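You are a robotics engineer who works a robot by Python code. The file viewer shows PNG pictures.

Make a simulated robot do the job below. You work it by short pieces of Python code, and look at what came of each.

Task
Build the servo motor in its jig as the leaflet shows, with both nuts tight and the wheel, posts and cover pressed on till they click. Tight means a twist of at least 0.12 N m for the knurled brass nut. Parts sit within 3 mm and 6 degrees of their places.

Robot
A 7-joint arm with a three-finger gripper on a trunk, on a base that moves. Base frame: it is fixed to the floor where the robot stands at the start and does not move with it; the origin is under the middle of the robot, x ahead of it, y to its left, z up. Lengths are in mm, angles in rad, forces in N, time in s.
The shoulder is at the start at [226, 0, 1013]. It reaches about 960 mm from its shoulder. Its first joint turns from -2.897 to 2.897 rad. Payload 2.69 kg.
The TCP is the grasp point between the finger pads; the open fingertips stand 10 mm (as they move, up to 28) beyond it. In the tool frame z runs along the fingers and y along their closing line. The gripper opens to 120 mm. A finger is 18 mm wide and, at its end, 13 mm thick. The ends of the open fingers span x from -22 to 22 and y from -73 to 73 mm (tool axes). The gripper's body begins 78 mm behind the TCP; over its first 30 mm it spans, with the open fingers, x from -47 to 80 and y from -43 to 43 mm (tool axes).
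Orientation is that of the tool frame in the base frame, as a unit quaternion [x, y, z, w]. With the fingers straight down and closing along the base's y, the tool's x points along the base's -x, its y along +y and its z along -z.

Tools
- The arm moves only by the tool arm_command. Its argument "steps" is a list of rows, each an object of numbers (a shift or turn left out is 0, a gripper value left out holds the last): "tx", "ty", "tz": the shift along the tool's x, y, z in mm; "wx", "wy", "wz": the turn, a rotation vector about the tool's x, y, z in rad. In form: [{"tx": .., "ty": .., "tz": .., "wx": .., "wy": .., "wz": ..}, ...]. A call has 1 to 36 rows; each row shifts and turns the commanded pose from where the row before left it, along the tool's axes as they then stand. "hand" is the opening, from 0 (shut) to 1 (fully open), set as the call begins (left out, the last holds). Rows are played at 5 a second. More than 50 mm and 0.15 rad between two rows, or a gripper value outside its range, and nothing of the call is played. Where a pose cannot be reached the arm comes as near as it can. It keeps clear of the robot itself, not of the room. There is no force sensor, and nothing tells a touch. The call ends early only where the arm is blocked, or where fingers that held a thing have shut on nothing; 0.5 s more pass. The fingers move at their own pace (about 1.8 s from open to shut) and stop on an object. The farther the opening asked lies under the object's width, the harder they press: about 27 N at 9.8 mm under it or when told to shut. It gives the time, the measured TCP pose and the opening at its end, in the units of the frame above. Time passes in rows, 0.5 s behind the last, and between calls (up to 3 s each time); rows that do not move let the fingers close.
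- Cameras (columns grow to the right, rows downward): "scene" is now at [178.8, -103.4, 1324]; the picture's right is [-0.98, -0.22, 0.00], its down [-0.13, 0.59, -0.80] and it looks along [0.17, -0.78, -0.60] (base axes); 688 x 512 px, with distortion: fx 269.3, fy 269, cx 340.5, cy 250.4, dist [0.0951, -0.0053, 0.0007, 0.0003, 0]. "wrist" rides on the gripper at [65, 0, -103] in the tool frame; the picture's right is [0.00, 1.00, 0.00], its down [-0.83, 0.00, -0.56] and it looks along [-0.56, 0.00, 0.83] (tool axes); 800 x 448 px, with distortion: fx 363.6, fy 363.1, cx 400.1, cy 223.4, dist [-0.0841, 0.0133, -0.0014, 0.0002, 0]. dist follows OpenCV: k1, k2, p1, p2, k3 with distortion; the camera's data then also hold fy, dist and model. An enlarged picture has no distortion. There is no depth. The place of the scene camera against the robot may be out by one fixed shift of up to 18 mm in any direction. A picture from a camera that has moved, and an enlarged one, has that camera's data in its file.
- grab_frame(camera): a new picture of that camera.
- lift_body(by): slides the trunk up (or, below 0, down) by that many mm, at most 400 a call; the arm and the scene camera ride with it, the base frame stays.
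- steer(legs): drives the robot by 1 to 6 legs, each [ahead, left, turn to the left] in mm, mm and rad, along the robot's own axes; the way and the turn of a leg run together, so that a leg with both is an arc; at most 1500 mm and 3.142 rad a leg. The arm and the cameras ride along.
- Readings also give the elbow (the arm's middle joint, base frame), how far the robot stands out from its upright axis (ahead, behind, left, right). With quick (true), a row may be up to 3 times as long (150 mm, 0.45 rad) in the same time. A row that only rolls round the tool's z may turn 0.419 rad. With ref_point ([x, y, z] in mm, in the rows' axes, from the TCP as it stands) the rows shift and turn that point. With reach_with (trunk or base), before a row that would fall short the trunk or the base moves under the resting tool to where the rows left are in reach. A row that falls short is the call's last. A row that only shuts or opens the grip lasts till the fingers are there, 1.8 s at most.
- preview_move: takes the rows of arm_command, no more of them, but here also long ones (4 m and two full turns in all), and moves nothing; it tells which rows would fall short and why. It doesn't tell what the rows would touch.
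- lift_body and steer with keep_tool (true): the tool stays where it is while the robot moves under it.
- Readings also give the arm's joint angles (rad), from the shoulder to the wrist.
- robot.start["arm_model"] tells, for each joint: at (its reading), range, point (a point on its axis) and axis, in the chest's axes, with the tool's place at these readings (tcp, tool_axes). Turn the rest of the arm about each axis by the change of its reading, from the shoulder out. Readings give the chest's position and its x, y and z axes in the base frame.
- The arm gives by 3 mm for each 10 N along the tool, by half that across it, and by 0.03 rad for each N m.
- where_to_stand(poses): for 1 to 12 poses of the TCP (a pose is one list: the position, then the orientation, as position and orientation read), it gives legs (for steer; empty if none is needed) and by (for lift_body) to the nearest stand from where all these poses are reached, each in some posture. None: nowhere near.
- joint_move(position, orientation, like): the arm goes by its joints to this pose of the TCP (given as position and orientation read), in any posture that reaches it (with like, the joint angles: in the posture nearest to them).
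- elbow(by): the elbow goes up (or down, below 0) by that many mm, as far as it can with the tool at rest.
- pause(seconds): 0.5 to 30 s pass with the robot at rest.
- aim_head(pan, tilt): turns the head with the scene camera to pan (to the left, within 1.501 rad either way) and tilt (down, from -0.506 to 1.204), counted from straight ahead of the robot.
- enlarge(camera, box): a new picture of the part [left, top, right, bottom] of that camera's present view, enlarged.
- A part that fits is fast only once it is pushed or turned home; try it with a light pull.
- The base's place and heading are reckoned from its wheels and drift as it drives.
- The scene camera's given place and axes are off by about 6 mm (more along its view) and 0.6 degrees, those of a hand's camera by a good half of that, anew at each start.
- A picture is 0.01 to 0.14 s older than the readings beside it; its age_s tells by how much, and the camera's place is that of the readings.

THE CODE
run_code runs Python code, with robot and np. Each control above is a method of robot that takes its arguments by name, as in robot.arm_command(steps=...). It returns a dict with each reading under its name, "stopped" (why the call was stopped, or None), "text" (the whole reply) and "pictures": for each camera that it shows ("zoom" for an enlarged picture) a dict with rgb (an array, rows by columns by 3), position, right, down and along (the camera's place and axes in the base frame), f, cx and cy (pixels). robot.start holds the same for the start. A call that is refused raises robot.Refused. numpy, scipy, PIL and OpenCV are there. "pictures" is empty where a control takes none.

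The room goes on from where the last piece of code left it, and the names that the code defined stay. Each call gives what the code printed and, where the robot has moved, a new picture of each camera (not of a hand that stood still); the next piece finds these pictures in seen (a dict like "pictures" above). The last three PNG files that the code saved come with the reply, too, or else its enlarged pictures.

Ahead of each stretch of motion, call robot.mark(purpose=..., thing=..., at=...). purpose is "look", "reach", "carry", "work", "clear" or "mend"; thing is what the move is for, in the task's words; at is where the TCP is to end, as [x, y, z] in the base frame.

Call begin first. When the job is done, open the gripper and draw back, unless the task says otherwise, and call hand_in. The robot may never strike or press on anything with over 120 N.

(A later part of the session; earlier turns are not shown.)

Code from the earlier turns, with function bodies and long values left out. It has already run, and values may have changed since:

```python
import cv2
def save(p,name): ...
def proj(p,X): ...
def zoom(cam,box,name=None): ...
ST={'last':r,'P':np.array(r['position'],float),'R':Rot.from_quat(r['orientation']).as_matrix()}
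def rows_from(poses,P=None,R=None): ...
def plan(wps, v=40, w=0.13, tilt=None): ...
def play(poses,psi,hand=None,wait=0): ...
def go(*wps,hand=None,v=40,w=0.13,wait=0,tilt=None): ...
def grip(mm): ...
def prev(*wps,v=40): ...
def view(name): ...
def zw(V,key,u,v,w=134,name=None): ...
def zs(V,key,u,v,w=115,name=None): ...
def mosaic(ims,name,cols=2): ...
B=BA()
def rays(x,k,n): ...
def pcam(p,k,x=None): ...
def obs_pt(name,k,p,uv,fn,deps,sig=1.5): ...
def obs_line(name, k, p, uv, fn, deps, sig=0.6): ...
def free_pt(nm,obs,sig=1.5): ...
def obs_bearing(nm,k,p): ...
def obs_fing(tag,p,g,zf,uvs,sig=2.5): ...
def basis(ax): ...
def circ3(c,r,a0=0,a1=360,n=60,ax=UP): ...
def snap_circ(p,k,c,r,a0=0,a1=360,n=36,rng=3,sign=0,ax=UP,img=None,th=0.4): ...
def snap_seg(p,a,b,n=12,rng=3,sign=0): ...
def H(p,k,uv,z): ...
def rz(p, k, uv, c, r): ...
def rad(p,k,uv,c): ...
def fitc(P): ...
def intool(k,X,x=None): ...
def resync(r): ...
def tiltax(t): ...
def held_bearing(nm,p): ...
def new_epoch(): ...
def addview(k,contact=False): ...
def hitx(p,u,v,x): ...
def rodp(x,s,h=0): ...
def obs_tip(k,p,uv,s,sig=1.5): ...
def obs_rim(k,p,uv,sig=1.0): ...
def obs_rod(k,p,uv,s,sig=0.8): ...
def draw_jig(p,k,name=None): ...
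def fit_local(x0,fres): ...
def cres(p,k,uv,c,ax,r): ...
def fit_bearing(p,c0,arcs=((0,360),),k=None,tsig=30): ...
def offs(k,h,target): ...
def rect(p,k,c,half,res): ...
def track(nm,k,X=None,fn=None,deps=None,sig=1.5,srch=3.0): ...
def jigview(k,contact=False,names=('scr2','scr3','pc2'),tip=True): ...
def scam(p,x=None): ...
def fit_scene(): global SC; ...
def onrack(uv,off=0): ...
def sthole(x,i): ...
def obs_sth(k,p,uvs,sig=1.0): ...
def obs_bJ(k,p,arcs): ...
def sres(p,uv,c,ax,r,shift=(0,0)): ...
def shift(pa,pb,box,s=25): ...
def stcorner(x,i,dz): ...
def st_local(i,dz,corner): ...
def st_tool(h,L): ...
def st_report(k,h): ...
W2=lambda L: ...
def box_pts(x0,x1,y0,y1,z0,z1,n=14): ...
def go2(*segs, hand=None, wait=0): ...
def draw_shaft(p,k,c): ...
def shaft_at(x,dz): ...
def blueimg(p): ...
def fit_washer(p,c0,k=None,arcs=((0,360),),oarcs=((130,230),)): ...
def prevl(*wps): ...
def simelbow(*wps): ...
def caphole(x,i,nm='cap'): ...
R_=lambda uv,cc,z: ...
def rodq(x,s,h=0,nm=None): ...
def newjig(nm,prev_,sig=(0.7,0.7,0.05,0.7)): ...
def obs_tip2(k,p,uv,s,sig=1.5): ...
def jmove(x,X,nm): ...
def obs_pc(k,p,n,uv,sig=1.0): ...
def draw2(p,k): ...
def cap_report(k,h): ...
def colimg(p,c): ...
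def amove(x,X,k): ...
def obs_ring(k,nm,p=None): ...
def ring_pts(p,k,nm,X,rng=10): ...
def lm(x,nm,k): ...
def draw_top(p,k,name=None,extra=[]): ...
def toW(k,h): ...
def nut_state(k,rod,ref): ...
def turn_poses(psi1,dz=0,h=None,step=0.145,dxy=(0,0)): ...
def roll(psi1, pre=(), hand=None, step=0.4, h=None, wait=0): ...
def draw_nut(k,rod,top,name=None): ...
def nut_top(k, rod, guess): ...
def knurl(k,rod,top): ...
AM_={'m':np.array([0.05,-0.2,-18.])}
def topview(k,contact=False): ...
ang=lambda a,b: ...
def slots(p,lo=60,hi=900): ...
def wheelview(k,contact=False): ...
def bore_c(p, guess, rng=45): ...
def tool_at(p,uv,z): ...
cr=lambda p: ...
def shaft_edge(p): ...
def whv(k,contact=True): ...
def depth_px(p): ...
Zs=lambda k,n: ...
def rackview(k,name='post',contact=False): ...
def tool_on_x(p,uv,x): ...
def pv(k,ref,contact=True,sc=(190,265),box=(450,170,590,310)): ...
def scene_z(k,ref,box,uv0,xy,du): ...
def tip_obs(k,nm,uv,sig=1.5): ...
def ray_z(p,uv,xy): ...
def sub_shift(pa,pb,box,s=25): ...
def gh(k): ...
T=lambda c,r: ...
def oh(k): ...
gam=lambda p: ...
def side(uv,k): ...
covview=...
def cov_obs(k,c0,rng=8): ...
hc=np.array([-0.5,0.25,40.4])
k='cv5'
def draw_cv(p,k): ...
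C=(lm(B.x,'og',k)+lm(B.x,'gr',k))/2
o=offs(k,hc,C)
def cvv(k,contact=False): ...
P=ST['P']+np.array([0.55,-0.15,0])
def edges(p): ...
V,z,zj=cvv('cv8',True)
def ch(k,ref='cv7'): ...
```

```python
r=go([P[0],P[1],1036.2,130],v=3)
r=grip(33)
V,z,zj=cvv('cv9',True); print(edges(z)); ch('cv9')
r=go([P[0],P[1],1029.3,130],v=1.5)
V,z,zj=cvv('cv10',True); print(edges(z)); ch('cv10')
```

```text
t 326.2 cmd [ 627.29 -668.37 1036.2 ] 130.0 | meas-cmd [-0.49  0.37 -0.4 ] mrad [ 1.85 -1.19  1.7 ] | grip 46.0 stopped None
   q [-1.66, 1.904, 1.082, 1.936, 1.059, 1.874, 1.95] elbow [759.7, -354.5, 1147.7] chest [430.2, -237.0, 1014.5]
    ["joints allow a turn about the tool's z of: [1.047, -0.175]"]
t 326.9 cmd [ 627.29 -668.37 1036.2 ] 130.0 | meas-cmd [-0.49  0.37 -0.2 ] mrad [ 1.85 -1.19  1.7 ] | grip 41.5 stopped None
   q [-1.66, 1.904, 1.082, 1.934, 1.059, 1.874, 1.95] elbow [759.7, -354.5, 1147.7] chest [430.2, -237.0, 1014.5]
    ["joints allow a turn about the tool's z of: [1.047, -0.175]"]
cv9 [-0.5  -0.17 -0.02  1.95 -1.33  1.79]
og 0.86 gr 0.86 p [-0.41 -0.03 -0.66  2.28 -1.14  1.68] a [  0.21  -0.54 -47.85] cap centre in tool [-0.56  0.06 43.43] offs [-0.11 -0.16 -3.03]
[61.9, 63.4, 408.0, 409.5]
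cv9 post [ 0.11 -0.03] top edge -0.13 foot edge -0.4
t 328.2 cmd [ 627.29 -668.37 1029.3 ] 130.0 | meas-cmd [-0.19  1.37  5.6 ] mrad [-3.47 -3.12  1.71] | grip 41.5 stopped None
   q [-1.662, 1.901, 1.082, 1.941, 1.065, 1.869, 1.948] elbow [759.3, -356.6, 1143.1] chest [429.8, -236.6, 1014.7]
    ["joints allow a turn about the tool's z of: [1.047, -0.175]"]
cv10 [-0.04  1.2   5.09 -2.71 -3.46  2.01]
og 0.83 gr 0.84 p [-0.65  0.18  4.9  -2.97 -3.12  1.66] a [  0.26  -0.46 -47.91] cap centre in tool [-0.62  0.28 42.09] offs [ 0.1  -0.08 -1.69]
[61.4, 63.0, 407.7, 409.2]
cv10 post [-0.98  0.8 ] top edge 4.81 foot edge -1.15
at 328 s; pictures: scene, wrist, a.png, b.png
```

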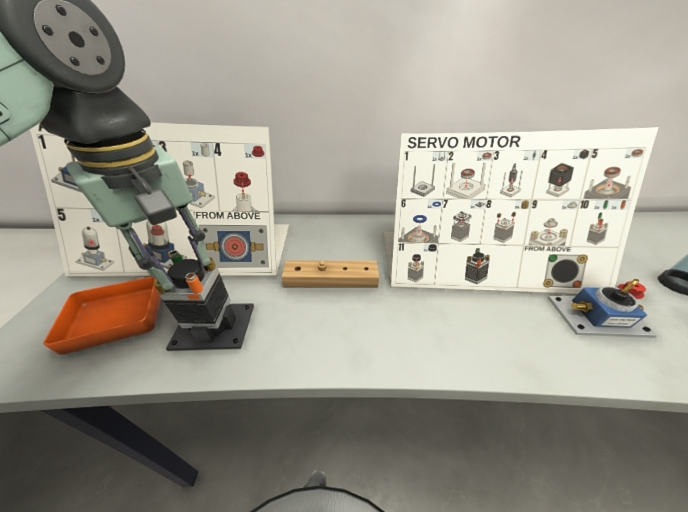

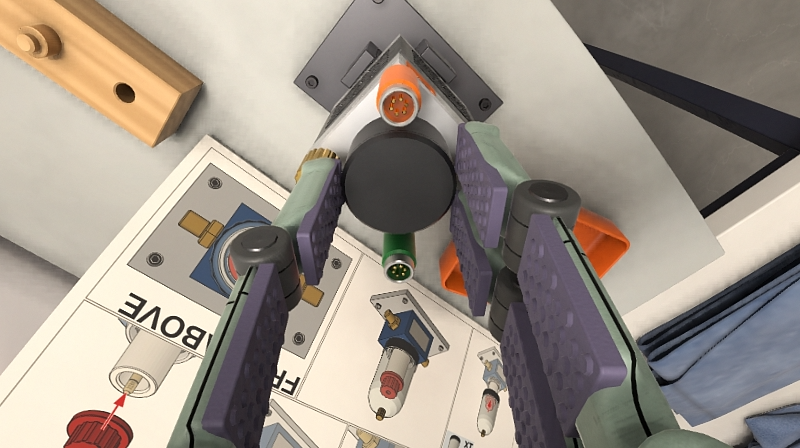

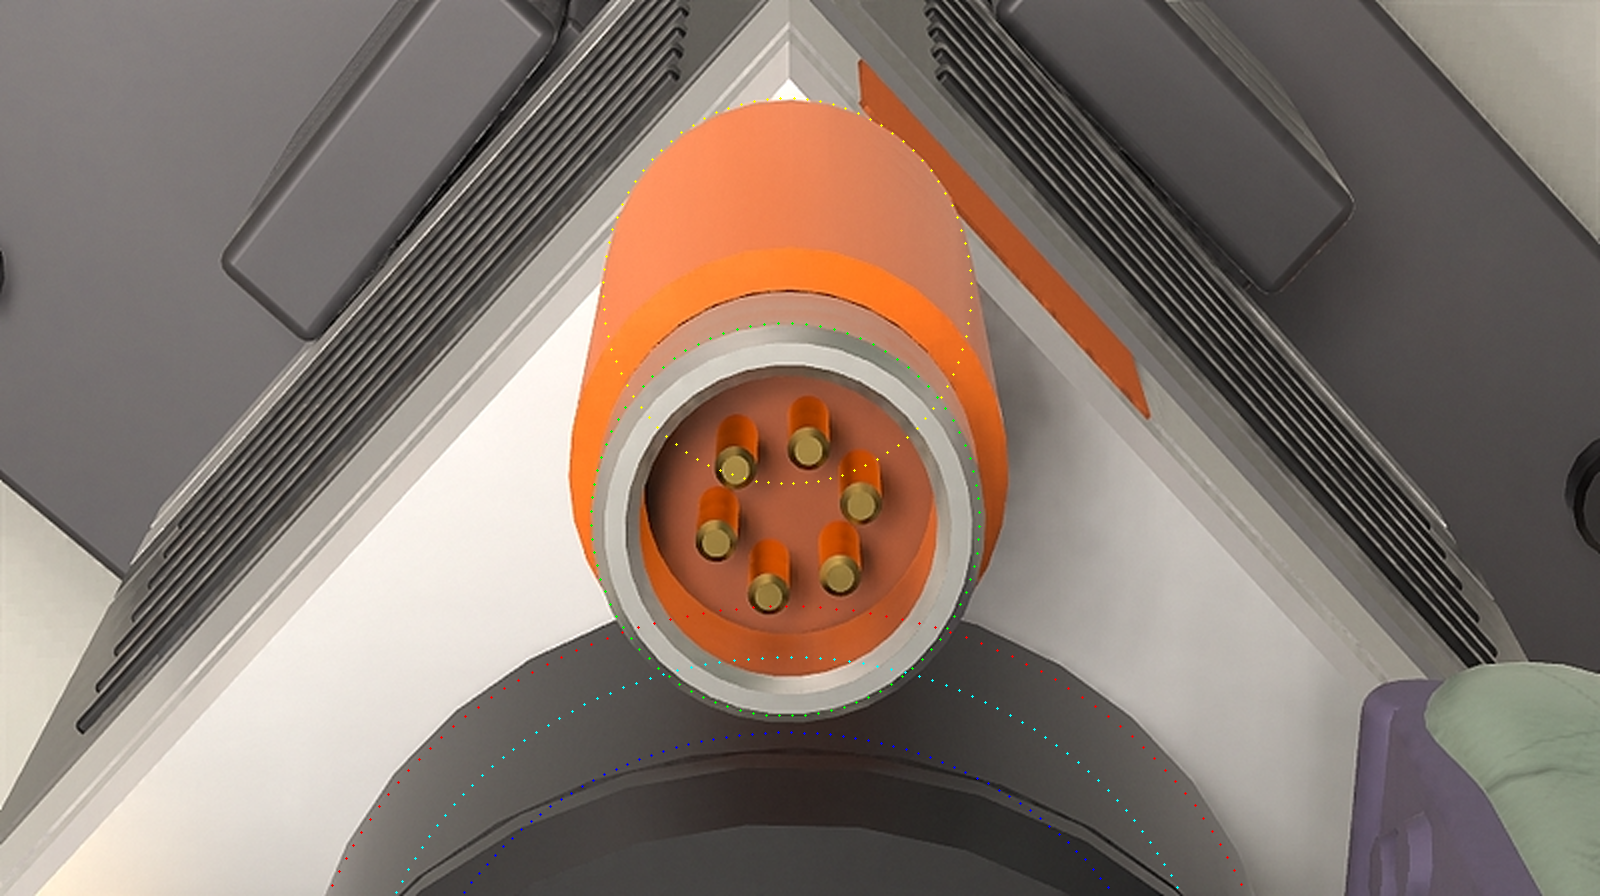

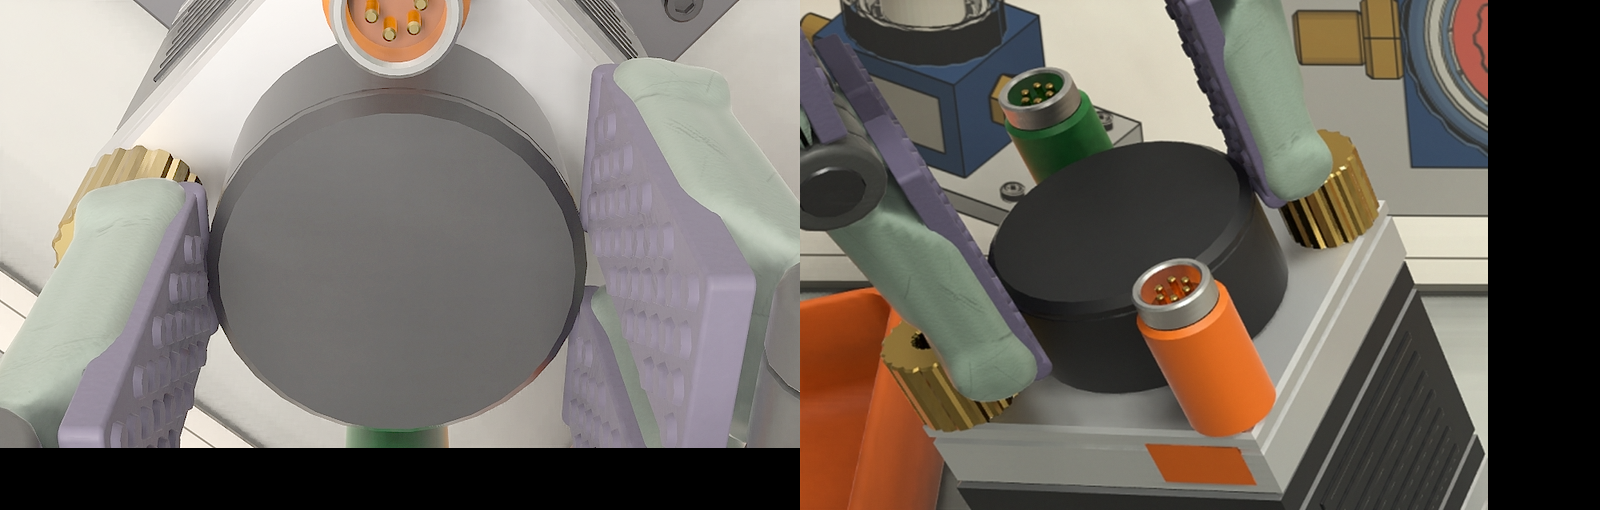

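```python
robot.mark(purpose="work", thing="cover", at=[float(P[0]),float(P[1]),1035.8])
r=go([P[0],P[1],1035.8,130],v=2.0)
V,z,zj=cvv('cv11',True); print(edges(z)); ch('cv11')
mosaic([cv2.resize(gam(Zs(k,'s_jig'))[110:420,170:520],None,fx=1.5,fy=1.5,interpolation=cv2.INTER_CUBIC) for k in ('cv9','cv10','cv11')],'a.png',3)
```

```text
t 329.4 cmd [ 627.29 -668.37 1035.8 ] 130.0 | meas-cmd [-0.09  1.27 -0.8 ] mrad [2.69 0.62 1.7 ] | grip 41.5 stopped None
   q [-1.66, 1.901, 1.082, 1.937, 1.061, 1.873, 1.948] elbow [759.3, -356.6, 1143.1] chest [430.0, -236.9, 1014.4]
    ["joints allow a turn about the tool's z of: [1.047, -0.175]"]
cv11 [-0.41  0.85 -0.17  2.23  0.9   1.99]
og 0.84 gr 0.86 p [-0.67  0.12 -1.31  2.45  1.43  1.78] a [  0.24  -0.48 -48.13] cap centre in tool [-0.89  0.31 42.37] offs [ 0.28 -0.26 -1.98]
[61.9, 63.3, 408.0, 409.5]
cv11 post [-1.35 -0.44] top edge 4.48 foot edge -1.09
at 329 s; pictures: scene, wrist, b.png, a.png
```

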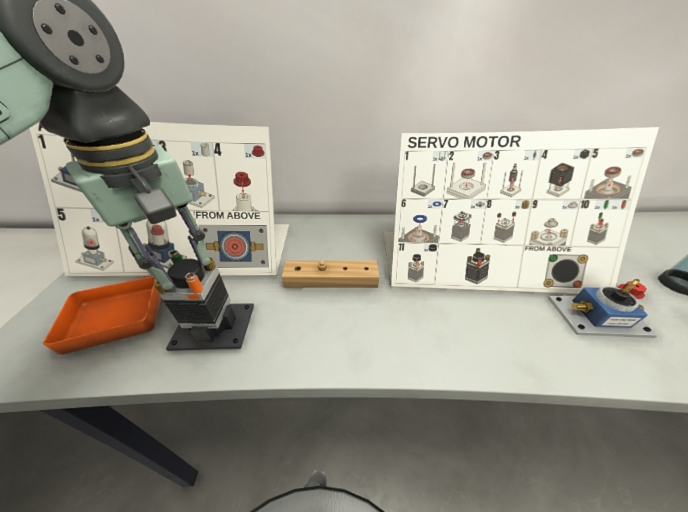

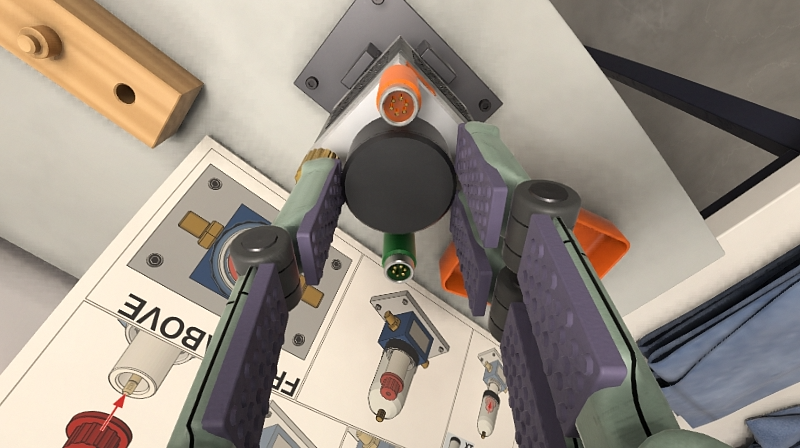

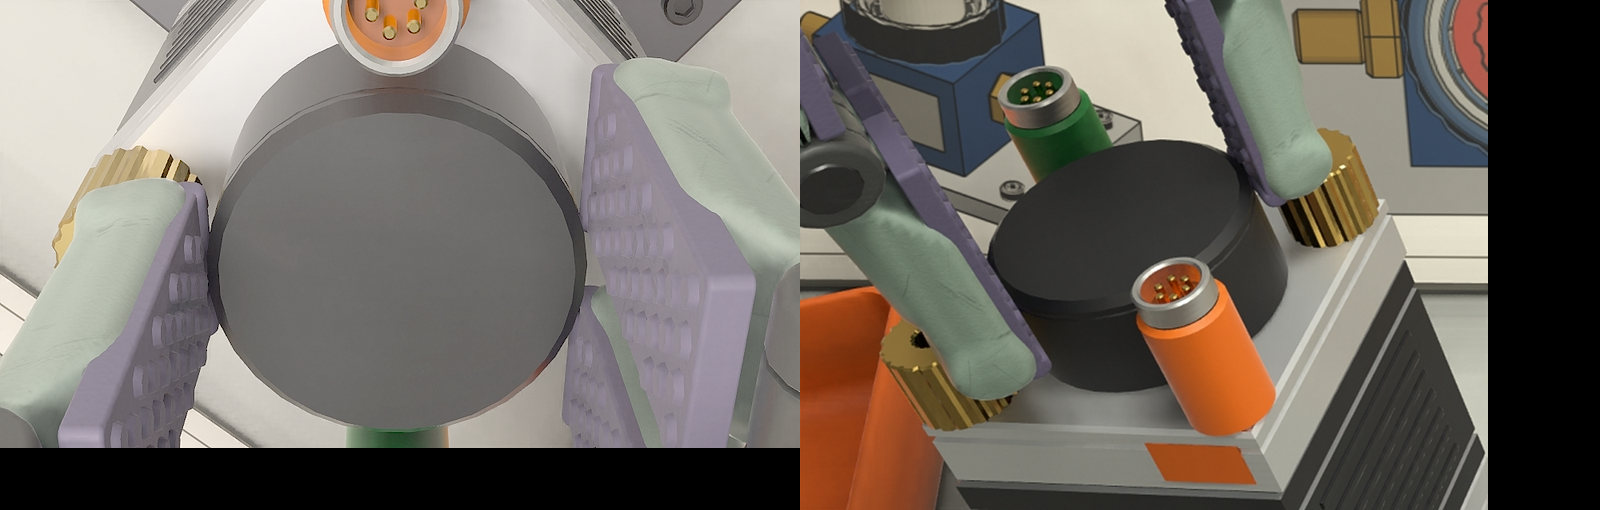

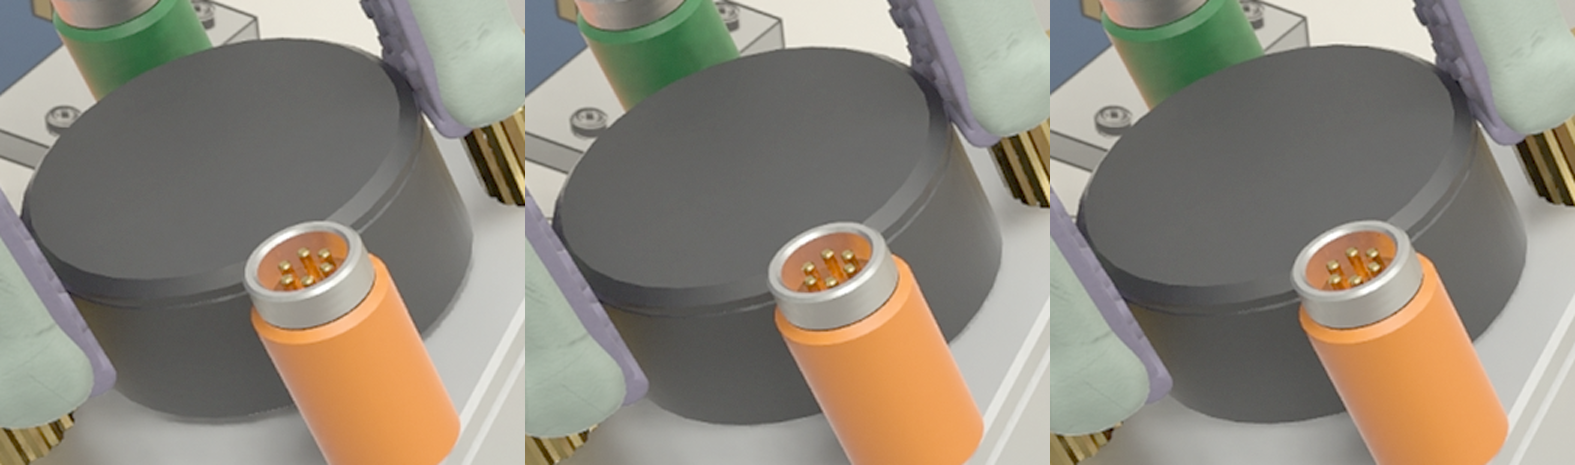

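```python
robot.mark(purpose="clear", thing="cover", at=[565,-600,1150])
r=grip(58)
V,z,zj=cvv('cv12',False); ch('cv12'); 
p0=Zs('cv7','s_jig'); t=sub_shift(Zs('cv10','s_jig'),zj,(300,132,400,160),s=10)-sub_shift(Zs('cv10','s_jig'),zj,(340,262,420,325),s=8); print(t)
if abs(t[1])<1.5:
    prev([P[0],P[1],1070,130],[P[0]-8,P[1]+9,1100,130],[565,-600,1150,130])
    r=go2(([[P[0],P[1],1066,130]],12),([[P[0]-8,P[1]+9,1100,130],[565,-600,1150,130]],30),hand=80/120)
    V=view('end'); addview('end'); B.solve(['p_end'])
    u,v=proj(pcam(V['w'],'end'),[627,-669,965]); z=zw(V,'motor',u,v,300); zs_=zs(V,'motor',200,298,150); mosaic([z,zs_],'a.png'); save(zoom('scene',[445,240,510,288]),'b.png')
```

```text
t 330.2 cmd [ 627.29 -668.37 1035.8 ] 130.0 | meas-cmd [ 1.31  1.37 -1.  ] mrad [2.69 0.62 1.7 ] | grip 57.6 stopped None
   q [-1.66, 1.901, 1.082, 1.934, 1.063, 1.874, 1.951] elbow [759.3, -356.6, 1143.1] chest [430.2, -237.0, 1014.5]
    ["joints allow a turn about the tool's z of: [1.047, -0.175]"]
cv12 [ 0.59  0.3  -1.    2.25  0.95  1.3 ]
og 0.87 gr 0.86 p [ 0.57 -0.02 -1.47  2.41  1.19  1.26] a [  0.22  -0.49 -48.52] cap centre in tool [ 0.03 -0.58 42.22] offs [-0.98 -0.13 -1.82]
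cv12 post [0.34 0.05] top edge 4.06 foot edge -1.08
[-0.72 -0.46]
6 would fall short: row 3, 4, 5, 6 (row 3: the arm would meet the robot's body; short by 11.0 mm and 0.0 rad; another posture of the arm reaches the last pose; with reach_with the robot looks for a place from which the rows are in reach)
t 332.0 cmd [ 565. -600. 1150.] 130.0 | meas-cmd [ 53.7 -57.6 -45.7] mrad [1.73 3.28 1.7 ] | grip 79.6 stopped None
   q [-1.62, 1.96, 0.953, 1.819, 0.981, 2.011, 1.929] elbow [751.0, -366.2, 1169.2] chest [429.5, -236.8, 1012.1]
    ["out of reach, approached as far as the arm can: row 7 (row 7: the arm would meet the robot's body; short by 27.0 mm and 0.0 rad)", "joints allow a turn about the tool's z of: [1.047, 0.0]"]
at 332 s; pictures: scene, wrist, a.png, b.png
```

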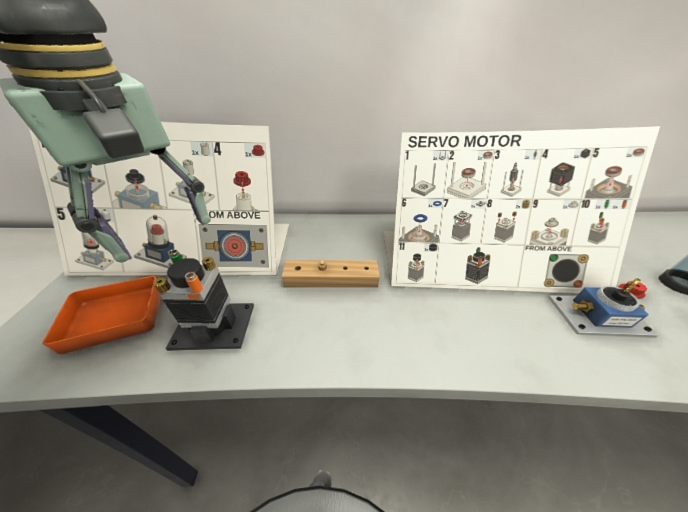

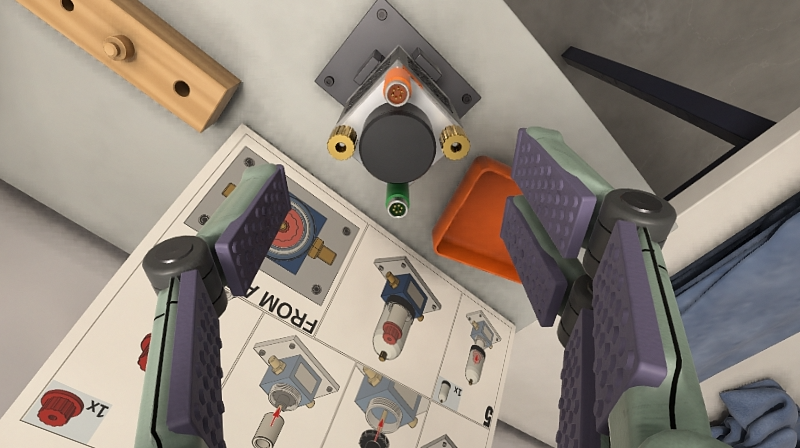

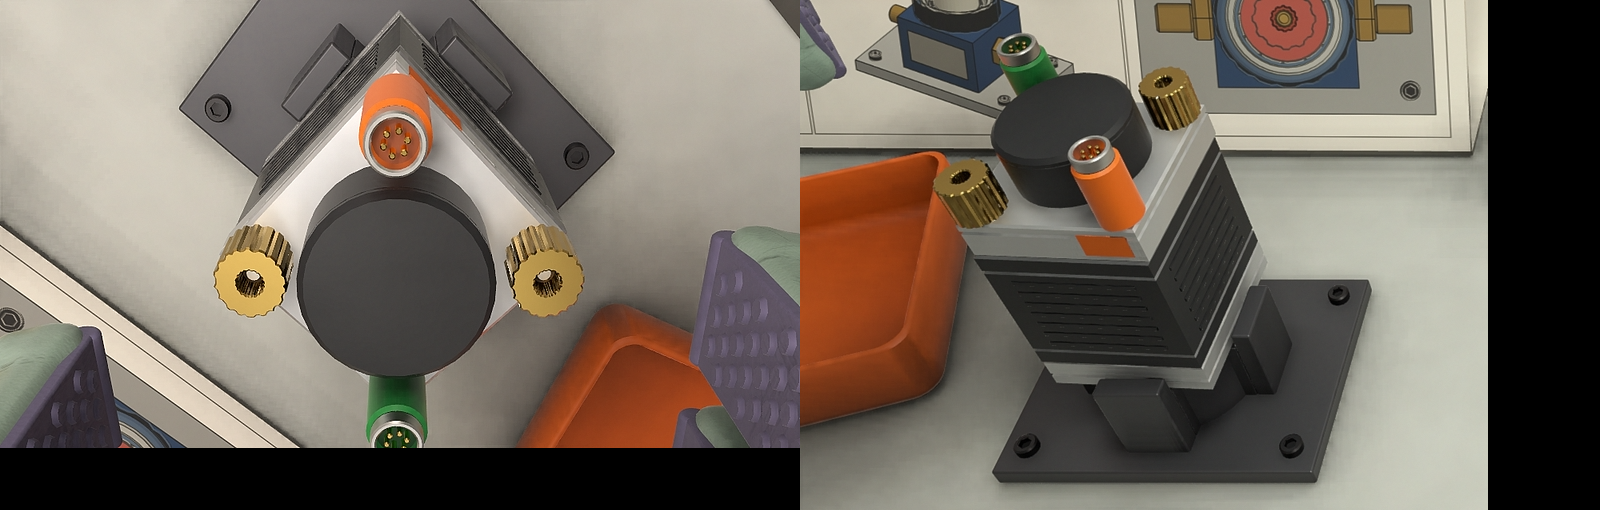

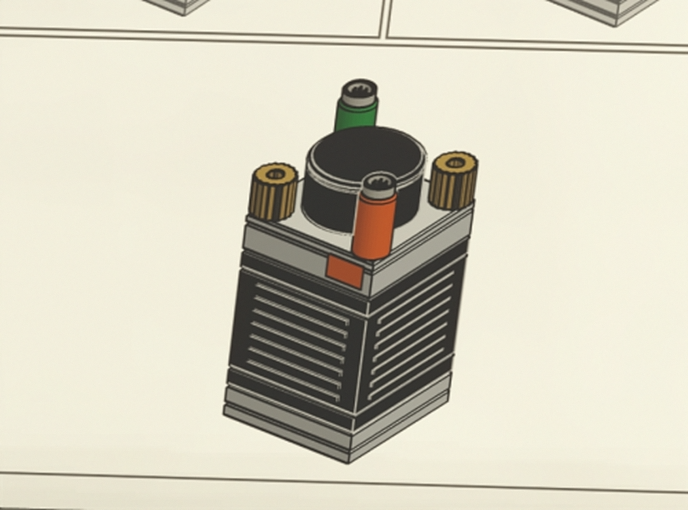

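```python
resync(r); new_epoch()
zj=zs(V,'jig',186,272,80)
for nm,ref,bx in (('near nut','cv5',(90,335,215,428)),('far nut','cv5',(468,130,580,245)),('orange','cv5',(340,262,420,325)),('orange','cv10',(340,262,420,325)),('green','cv10',(200,68,280,125)),('cover','cv10',(300,132,400,160))):
    print(nm,ref,sub_shift(Zs(ref,'s_jig'),zj,bx,s=10),shift(Zs(ref,'s_jig'),zj,bx,s=10)[1])
big=lambda p,b:cv2.resize(p['rgb'][b[1]:b[3],b[0]:b[2]],None,fx=3,fy=3,interpolation=cv2.INTER_CUBIC)
mosaic([big(p,b) for b in ((70,300,230,440),(440,115,600,255)) for p in (Zs('cv5','s_jig'),zj)],'a.png')
print(r['trunk travel left (down, up)'])
if r['trunk travel left (down, up)'][1]>80:
    robot.mark(purpose="clear", thing="servo motor", at=[618.7,-657.6,1174])
    r=robot.lift_body(by=70); print(r['position'],r['stopped'],r['grip_width'])
```

```text
near nut cv5 [-3.1  -4.66] 0.89
far nut cv5 [-2.1  -4.55] 0.9
orange cv5 [-2.71 -4.83] 0.95
orange cv10 [-1.45 -5.99] 0.97
green cv10 [-2.02 -5.97] 0.97
cover cv10 [-1.16 -5.84] 0.99
[-590.0, 23.0]
at 332 s; pictures: a.png
```

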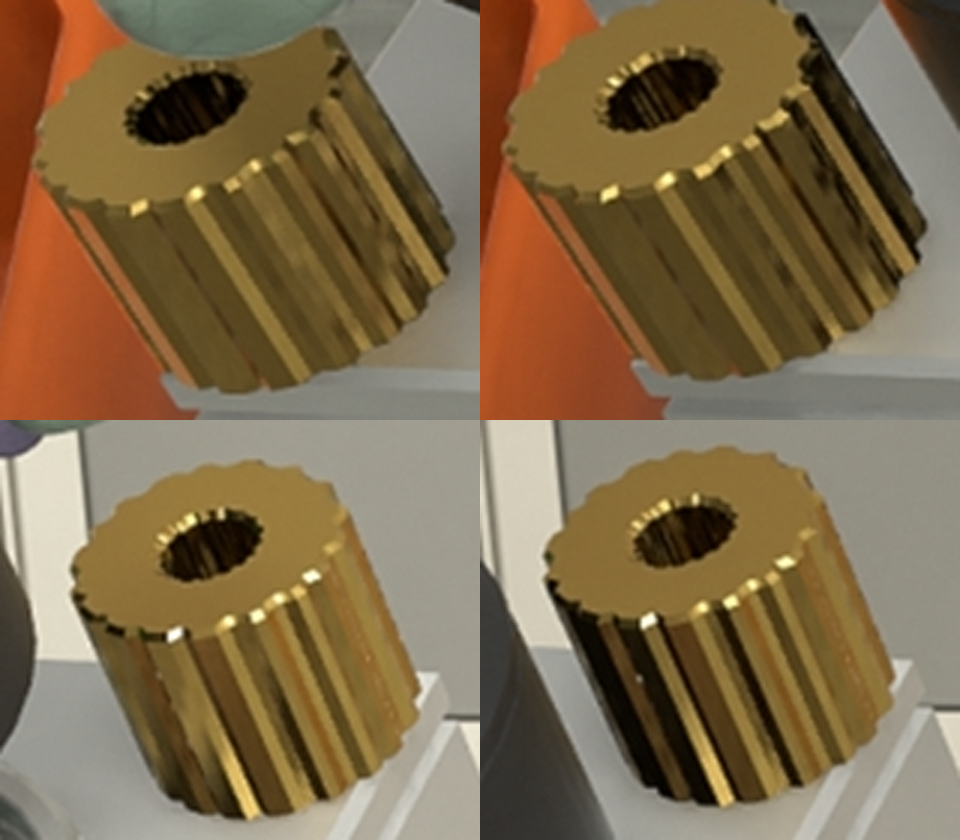

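```python
poses,psi=plan([[530,-715,1135,130]],30); t=robot.preview_move(steps=rows_from(poses))['text']; print(t)
if t.startswith('every row'):
    robot.mark(purpose="clear", thing="servo motor", at=[530,-715,1135])
    r=play(poses,psi)
    V=view('end2'); zs(V,'motor',200,298,150,'a.png')
```

```text
would fall short: row 1, 2, 3, 4, 5 (row 1: the arm would meet the robot's body; short by 16.0 mm and 0.0 rad; another posture of the arm reaches the last pose; with reach_with the robot looks for a place from which the rows are in reach)
at 332 s; pictures: scene, wrist
```

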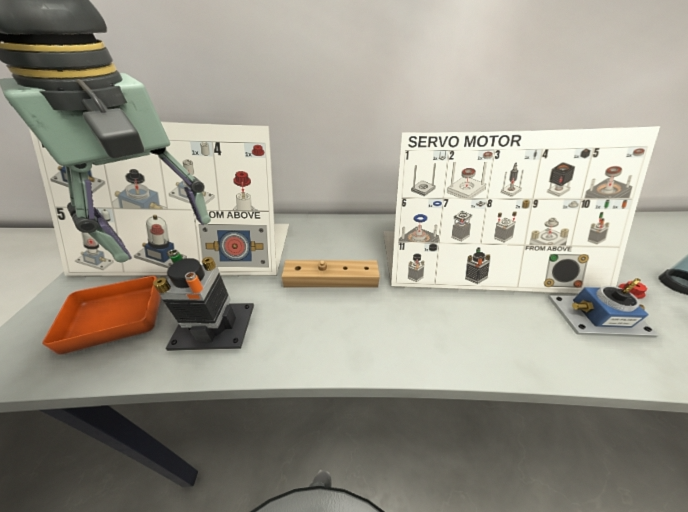

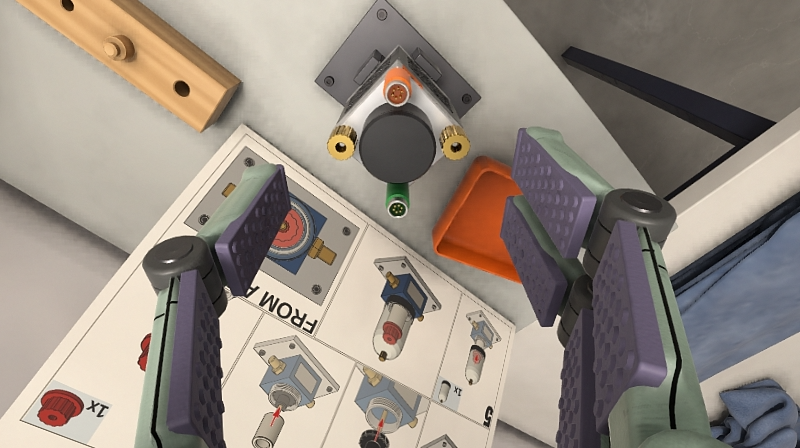

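```python
poses,psi=plan([[490,-655,1082,130]],30); t=robot.preview_move(steps=rows_from(poses))['text']; print(t)
if t.startswith('every row'):
    robot.mark(purpose="clear", thing="servo motor", at=[490,-655,1082])
    r=play(poses,psi)
    V=view('end2'); addview('end2'); B.solve(['p_end2']); u,v=proj(pcam(V['w'],'end2'),[627,-669,985]); mosaic([zw(V,'motor',u,v,260),zs(V,'motor',200,298,150)],'a.png')
```

```text
every row is in reach
t 333.7 cmd [ 490. -655. 1082.] 130.0 | meas-cmd [-1.1 -1.1 -4.3] mrad [ 4.63 -4.69  3.51] | grip 79.6 stopped None
   q [-1.407, 1.962, 0.918, 2.016, 0.897, 1.922, 1.52] elbow [732.7, -433.0, 1170.6] chest [429.4, -236.6, 1012.4]
    ["joints allow a turn about the tool's z of: [1.571, 0.0]"]
at 334 s; pictures: scene, wrist, a.png
```

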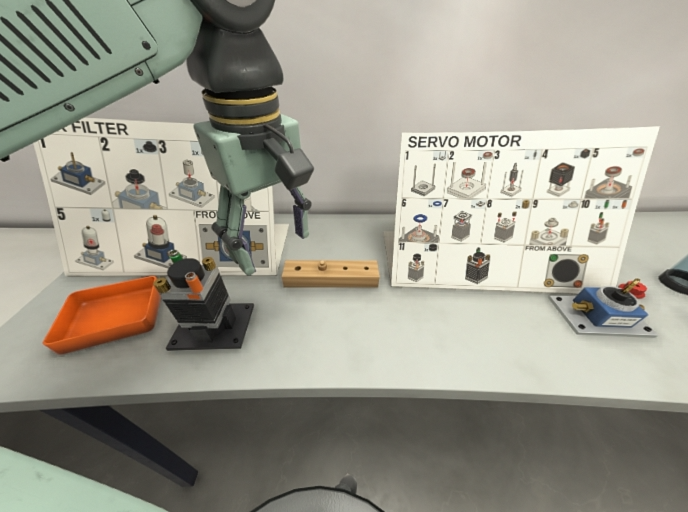

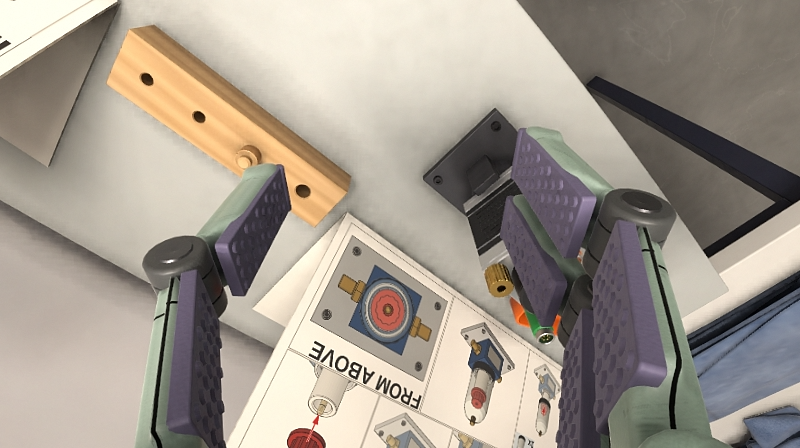

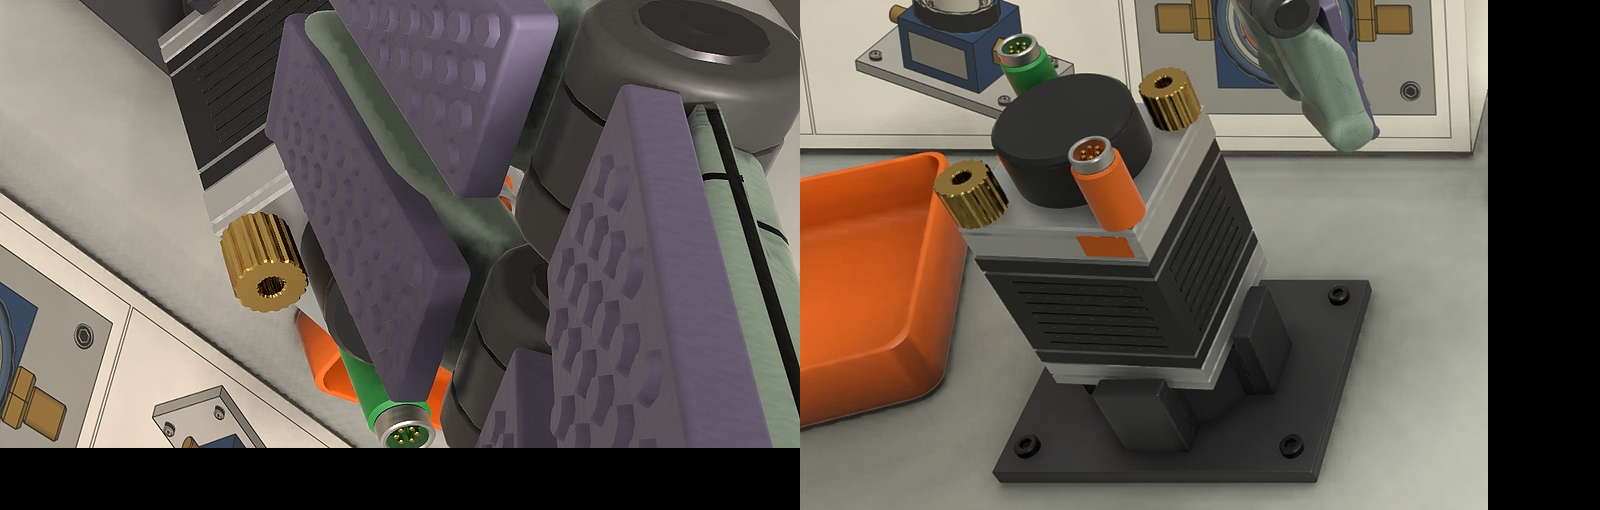

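Request:
hand_in()

```text
Handed in.
```

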